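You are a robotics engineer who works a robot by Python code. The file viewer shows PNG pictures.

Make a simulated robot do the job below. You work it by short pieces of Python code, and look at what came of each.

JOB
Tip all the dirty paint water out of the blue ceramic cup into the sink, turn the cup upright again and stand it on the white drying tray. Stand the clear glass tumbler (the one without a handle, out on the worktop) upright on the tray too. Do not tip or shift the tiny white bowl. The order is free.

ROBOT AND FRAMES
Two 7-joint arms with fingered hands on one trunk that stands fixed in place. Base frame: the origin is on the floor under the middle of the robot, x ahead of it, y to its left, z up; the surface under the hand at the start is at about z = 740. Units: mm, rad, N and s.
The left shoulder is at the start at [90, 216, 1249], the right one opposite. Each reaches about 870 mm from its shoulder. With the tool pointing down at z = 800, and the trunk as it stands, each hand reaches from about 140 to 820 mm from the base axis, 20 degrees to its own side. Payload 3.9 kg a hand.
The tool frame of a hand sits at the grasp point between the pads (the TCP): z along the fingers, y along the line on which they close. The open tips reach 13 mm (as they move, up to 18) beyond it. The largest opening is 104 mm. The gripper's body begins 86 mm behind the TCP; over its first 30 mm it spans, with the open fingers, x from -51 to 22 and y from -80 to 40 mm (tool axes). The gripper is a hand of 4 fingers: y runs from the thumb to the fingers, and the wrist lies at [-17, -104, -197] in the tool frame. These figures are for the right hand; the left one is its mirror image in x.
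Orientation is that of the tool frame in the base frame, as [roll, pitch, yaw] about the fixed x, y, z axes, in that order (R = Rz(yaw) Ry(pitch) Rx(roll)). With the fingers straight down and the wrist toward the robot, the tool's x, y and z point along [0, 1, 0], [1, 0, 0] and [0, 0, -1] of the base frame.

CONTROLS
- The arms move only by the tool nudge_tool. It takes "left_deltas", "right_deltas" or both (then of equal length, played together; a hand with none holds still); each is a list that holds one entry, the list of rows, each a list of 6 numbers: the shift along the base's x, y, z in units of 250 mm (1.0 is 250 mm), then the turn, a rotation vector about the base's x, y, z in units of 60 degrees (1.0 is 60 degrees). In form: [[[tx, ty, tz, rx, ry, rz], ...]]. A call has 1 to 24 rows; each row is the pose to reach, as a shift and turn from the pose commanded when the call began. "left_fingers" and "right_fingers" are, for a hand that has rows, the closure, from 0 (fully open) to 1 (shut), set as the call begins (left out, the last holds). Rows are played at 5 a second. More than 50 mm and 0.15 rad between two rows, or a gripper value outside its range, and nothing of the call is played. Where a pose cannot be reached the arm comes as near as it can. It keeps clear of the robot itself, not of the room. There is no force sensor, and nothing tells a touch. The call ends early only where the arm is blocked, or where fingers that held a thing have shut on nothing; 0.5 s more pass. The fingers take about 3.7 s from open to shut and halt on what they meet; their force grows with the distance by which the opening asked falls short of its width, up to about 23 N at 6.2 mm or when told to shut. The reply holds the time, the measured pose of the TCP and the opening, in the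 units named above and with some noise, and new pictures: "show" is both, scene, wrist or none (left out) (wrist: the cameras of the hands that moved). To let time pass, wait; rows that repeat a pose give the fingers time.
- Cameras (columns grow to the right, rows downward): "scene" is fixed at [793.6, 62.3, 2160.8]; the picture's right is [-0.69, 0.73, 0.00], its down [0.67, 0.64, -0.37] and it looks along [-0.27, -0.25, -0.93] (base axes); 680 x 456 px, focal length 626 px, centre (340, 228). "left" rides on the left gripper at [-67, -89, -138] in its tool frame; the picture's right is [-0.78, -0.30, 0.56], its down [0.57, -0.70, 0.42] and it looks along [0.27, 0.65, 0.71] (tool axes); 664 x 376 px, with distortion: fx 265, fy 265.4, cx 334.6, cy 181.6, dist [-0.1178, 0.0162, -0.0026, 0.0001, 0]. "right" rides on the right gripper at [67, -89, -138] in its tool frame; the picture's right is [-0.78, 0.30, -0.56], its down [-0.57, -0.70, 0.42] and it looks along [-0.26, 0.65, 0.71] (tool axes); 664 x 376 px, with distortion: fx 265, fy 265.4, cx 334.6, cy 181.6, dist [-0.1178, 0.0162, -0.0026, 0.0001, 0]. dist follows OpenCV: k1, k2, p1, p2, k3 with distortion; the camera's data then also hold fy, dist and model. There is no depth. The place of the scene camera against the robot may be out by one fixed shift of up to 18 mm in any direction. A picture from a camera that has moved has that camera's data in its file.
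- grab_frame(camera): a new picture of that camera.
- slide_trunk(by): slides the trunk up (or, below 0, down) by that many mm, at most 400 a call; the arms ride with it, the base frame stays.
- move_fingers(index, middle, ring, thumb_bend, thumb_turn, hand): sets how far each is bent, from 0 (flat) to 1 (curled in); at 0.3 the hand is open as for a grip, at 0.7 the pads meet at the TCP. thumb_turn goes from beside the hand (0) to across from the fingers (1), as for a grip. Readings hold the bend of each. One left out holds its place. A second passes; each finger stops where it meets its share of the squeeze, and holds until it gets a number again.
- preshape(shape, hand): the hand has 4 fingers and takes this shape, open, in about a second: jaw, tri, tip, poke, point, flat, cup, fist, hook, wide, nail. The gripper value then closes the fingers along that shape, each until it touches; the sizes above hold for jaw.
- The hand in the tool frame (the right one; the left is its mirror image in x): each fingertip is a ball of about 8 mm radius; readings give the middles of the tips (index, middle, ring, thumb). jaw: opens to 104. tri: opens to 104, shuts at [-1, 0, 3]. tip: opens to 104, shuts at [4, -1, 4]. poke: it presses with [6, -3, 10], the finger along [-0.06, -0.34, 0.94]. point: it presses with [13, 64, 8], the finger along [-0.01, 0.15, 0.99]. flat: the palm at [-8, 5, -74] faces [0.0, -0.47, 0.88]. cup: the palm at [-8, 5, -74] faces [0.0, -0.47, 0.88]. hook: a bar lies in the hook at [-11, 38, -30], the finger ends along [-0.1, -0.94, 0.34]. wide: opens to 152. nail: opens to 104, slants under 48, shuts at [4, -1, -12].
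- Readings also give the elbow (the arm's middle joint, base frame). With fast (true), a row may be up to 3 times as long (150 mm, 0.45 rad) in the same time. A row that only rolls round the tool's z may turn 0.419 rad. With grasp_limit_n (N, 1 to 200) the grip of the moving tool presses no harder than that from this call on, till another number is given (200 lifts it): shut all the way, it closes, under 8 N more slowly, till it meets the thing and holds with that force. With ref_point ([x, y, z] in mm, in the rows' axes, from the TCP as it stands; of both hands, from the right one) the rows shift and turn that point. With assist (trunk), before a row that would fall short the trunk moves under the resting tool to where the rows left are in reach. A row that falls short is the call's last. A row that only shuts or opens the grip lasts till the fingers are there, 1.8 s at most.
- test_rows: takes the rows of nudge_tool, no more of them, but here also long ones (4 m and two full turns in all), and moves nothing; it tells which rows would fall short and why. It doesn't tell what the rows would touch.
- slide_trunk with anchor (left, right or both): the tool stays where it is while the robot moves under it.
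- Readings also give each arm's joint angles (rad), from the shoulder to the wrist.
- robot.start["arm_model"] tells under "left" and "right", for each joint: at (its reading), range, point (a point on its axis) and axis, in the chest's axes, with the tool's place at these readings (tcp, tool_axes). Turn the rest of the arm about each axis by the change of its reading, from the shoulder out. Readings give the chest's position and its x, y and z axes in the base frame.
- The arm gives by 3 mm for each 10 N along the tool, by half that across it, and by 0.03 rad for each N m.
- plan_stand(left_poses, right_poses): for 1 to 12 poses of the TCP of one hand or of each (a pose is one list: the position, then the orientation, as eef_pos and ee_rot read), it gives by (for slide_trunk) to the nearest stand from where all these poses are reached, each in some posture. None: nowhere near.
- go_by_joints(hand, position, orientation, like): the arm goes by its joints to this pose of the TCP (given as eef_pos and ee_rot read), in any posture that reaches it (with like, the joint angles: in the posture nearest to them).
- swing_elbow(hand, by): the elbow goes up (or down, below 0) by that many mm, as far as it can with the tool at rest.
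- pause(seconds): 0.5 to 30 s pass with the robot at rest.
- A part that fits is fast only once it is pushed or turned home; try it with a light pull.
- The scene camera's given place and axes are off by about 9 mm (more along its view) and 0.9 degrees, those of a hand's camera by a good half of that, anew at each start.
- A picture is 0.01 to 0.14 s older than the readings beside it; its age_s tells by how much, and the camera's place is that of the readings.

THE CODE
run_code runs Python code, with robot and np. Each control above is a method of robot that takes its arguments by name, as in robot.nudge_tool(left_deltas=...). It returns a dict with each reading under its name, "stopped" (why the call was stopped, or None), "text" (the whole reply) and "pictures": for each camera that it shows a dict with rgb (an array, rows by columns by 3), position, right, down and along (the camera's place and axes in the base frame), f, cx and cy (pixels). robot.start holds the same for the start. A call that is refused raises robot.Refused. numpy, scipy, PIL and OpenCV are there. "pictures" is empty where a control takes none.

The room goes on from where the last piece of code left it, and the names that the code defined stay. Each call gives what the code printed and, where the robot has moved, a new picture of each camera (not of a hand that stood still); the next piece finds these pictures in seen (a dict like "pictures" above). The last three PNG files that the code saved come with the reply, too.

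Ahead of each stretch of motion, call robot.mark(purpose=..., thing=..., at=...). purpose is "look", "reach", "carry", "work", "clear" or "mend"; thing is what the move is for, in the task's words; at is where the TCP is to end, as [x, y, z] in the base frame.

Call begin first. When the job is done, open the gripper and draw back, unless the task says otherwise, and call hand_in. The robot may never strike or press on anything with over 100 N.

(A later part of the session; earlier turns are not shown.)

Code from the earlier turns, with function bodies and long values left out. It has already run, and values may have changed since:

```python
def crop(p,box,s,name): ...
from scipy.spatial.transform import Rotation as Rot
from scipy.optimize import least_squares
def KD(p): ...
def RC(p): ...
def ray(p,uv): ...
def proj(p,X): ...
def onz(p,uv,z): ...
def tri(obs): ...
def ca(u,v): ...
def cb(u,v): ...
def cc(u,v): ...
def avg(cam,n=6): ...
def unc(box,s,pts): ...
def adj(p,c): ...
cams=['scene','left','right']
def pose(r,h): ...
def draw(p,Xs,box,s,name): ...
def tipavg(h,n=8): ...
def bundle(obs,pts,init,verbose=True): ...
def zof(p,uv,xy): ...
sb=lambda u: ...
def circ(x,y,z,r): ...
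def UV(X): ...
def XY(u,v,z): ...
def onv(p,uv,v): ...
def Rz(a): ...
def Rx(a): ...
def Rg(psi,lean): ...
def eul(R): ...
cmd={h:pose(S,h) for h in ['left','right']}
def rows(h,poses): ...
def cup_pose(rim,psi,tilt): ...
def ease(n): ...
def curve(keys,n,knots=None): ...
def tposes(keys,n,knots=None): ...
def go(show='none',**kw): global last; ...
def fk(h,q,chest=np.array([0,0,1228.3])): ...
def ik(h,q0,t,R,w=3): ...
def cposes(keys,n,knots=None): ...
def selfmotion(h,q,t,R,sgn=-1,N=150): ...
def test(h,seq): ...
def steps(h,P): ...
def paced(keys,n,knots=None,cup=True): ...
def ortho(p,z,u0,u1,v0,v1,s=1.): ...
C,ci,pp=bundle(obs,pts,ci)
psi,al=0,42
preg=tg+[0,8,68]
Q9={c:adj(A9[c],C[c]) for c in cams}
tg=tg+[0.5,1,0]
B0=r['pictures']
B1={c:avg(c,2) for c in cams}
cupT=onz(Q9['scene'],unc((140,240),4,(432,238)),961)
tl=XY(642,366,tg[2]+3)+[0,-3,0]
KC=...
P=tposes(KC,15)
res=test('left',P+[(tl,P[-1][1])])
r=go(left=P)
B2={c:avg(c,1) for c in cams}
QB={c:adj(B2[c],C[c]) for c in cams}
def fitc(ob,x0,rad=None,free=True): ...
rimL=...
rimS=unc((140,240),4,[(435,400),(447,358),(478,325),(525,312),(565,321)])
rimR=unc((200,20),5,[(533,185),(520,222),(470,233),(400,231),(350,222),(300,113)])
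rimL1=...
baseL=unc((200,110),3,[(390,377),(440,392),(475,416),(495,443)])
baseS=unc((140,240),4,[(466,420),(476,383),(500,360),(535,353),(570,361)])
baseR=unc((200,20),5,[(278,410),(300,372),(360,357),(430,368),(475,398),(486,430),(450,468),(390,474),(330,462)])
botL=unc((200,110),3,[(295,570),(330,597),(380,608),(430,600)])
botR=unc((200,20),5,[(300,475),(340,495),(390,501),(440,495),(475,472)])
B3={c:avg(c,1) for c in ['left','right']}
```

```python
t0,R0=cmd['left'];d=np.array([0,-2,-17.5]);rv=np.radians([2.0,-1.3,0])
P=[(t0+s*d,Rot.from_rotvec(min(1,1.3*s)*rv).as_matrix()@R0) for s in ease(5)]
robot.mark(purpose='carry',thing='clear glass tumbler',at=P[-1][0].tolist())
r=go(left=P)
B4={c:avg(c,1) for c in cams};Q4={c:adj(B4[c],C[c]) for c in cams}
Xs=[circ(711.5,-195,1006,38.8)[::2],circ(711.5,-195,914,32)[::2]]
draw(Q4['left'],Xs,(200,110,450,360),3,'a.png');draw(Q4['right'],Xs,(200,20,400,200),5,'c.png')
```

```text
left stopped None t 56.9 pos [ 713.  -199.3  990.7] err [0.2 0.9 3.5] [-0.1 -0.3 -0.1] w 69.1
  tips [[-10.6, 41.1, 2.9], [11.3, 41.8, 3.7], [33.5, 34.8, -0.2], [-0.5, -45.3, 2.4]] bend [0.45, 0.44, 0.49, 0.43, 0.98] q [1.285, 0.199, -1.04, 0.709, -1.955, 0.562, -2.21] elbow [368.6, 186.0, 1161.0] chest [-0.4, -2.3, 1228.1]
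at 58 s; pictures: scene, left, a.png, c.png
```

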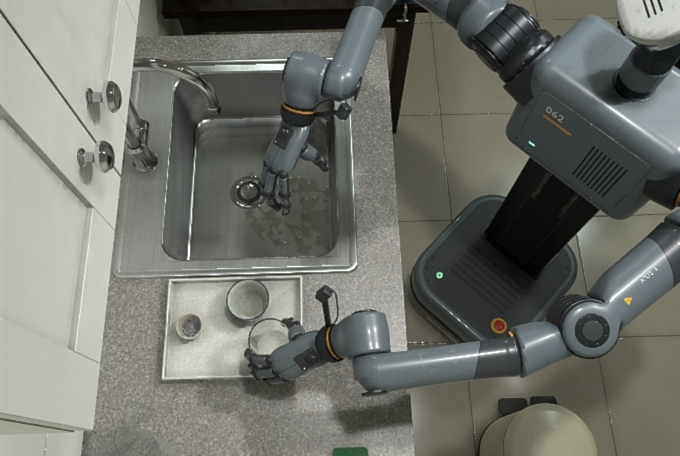

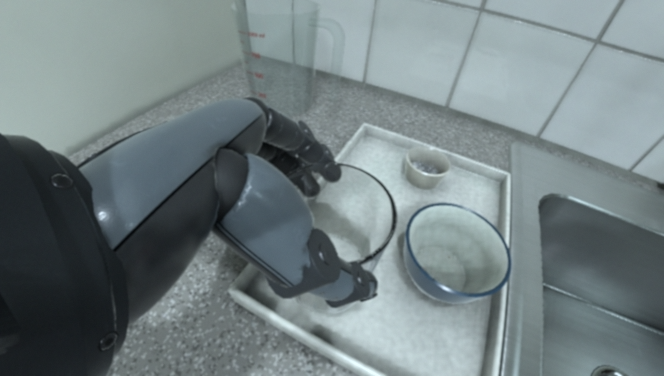

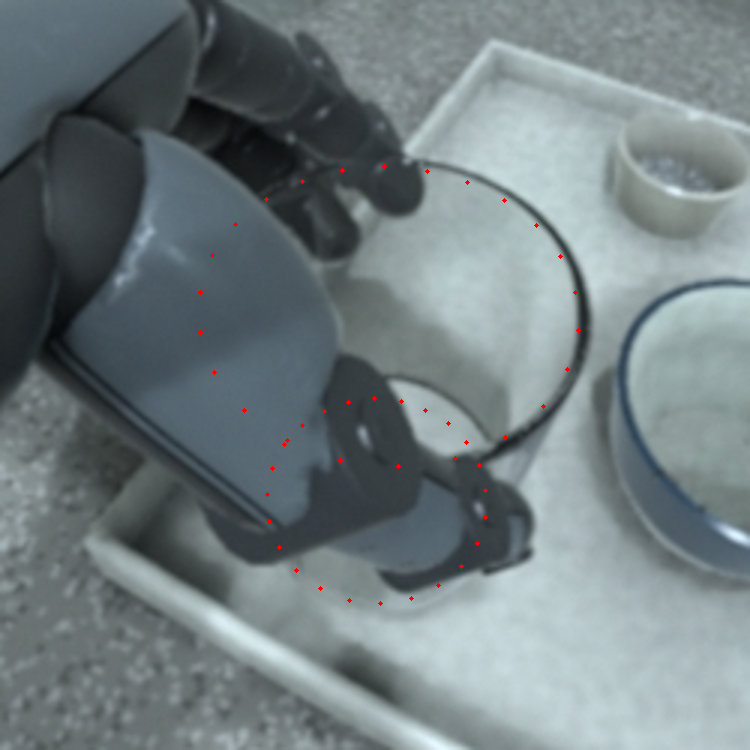

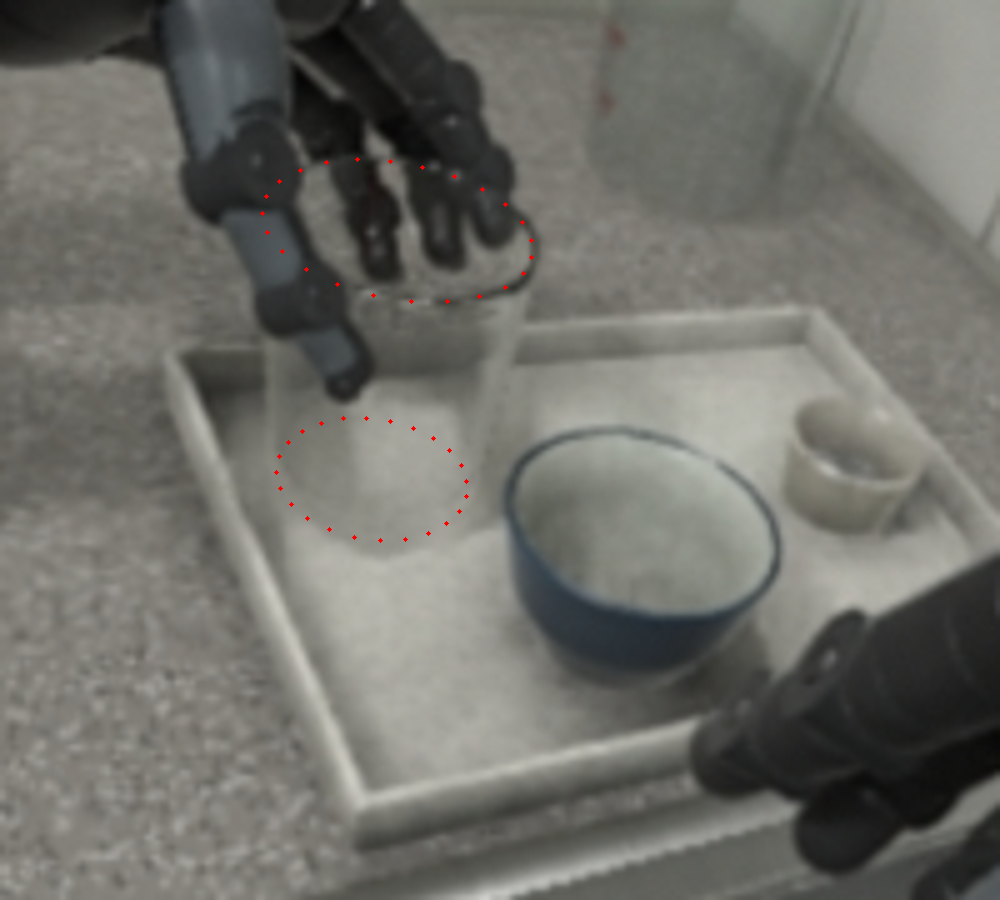

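```python
t0,R0=cmd['left'];end=t0+[-95,165,110]
robot.mark(purpose='clear',thing='clear glass tumbler',at=end.tolist())
r=go(left=[cmd['left']],left_fingers=0.0)
assert r['left_gripper_width']>90
P=[(k,R0) for k in curve([t0,t0+[0,25,42],t0+[-12,70,82],end],11)]
r=go(left=P)
F={c:avg(c,2) for c in cams};QF={c:adj(F[c],C[c]) for c in cams}
crop(F['scene'],(100,220,440,456),4,'a.png');crop(F['right'],(200,20,400,200),5,'c.png')
```

```text
left stopped None t 59.9 pos [ 712.4 -198.6  987.6] err [-0.4  1.6  0.4] [-0.1 -0.1 -0.2] w 94.2
  tips [[-12.2, 59.1, 2.9], [11.5, 58.8, 4.3], [34.9, 60.4, 0.0], [-0.6, -60.2, 0.6]] bend [0.31, 0.31, 0.3, 0.35, 0.97] q [1.283, 0.194, -1.038, 0.702, -1.953, 0.562, -2.215] elbow [366.1, 186.5, 1163.8] chest [0.0, -2.0, 1228.0]
left stopped None t 62.5 pos [ 616.8  -33.6 1098.2] err [-1.   1.6  1. ] [-0.1 -0.2 -0.1] w 94.2
  tips [[-12.2, 59.1, 2.9], [11.5, 58.8, 4.3], [34.9, 60.4, 0.0], [-0.6, -60.2, 0.6]] bend [0.31, 0.31, 0.3, 0.35, 0.97] q [1.129, 0.925, -0.915, 1.651, -1.936, 0.819, -1.944] elbow [323.4, 387.9, 1199.6] chest [-0.7, -0.3, 1228.4]
at 64 s; pictures: scene, left, a.png, c.png
```

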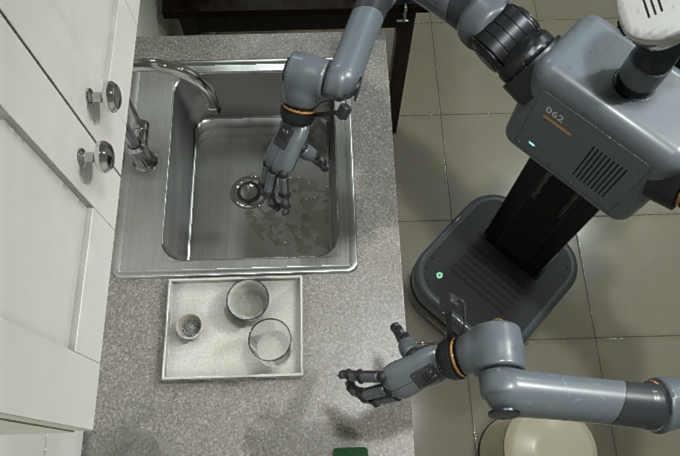

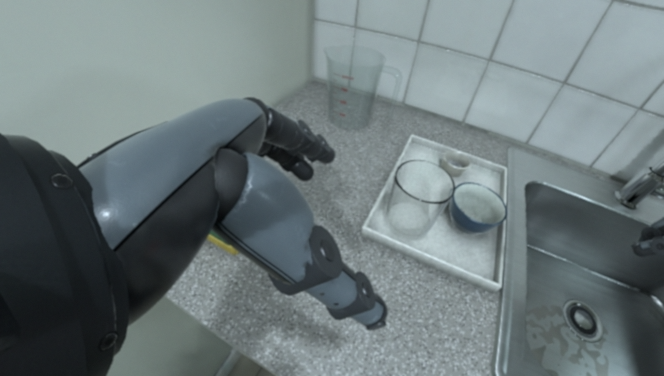

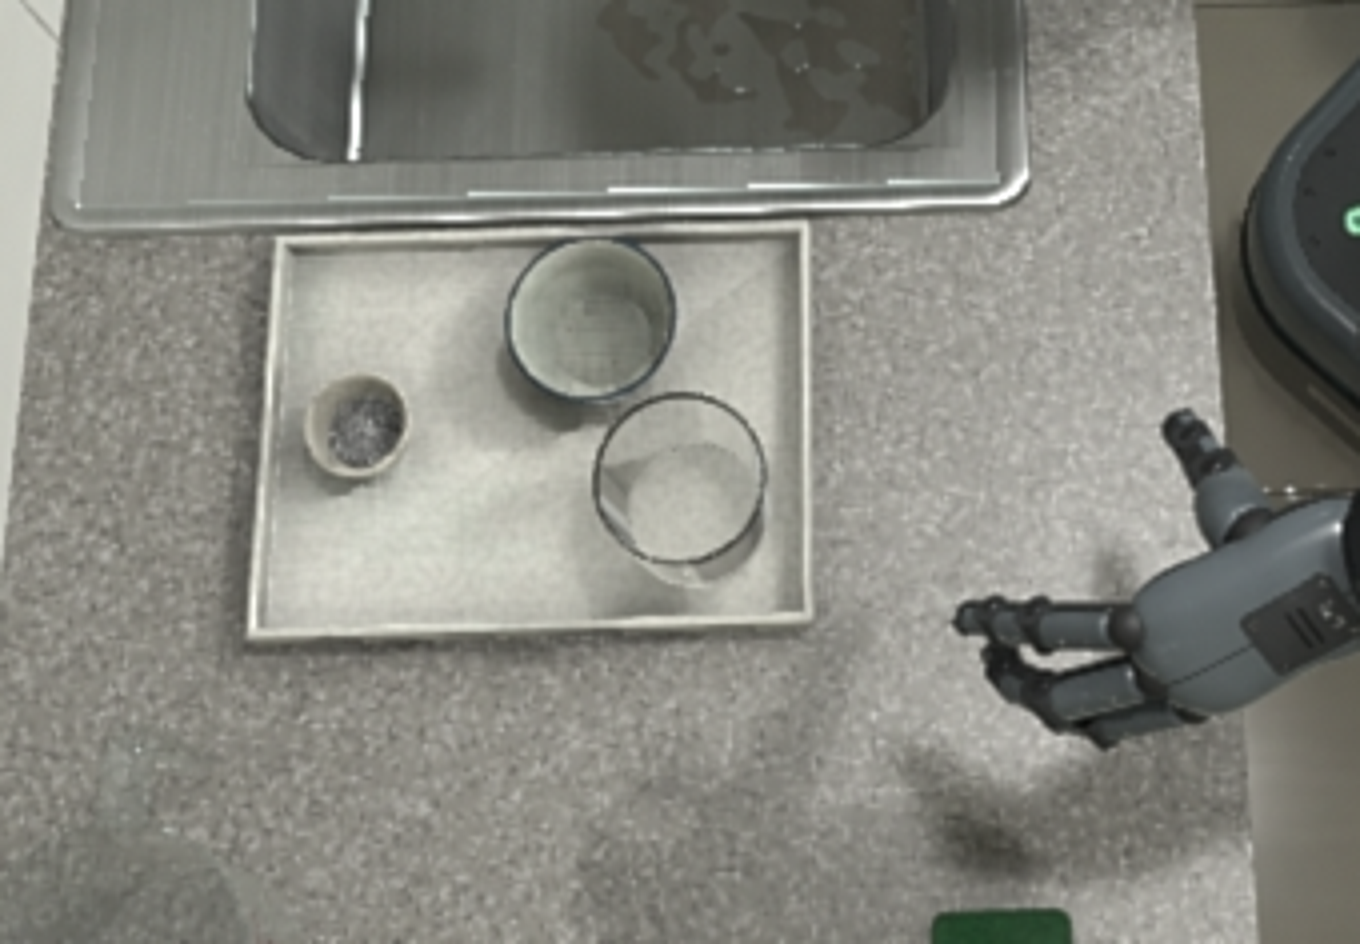

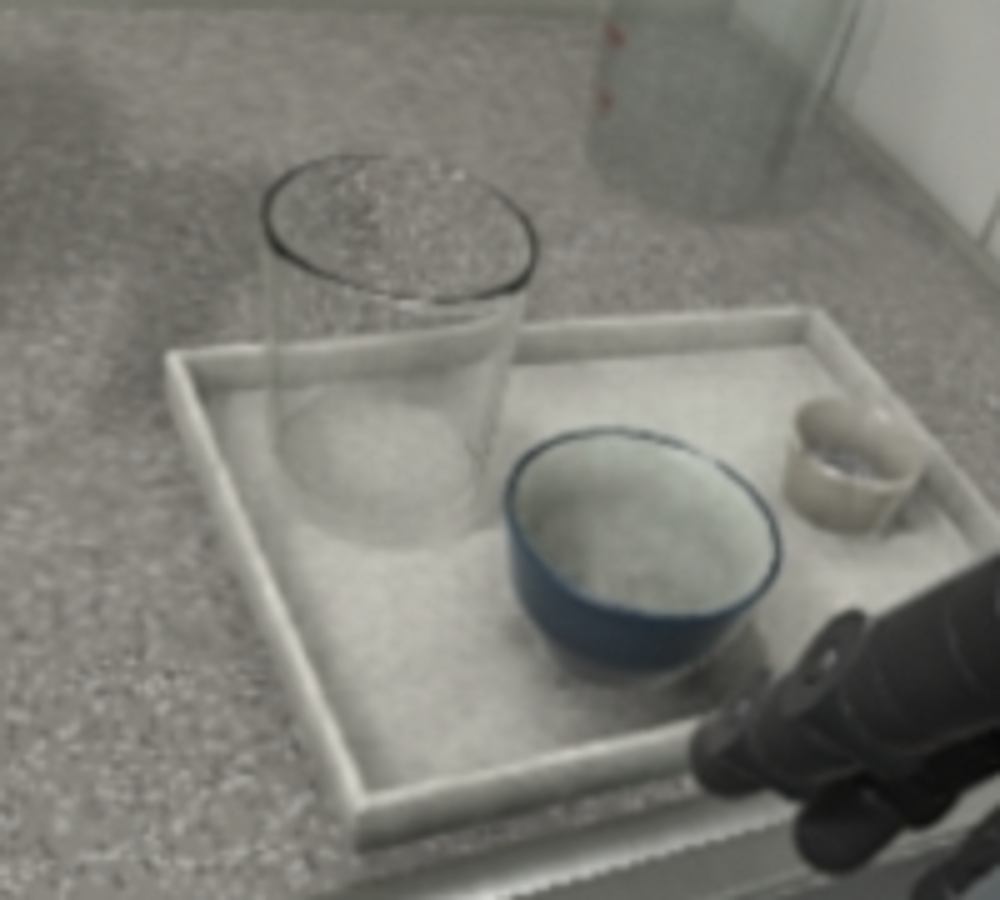

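Request:
hand_in()

```text
Handed in.
```

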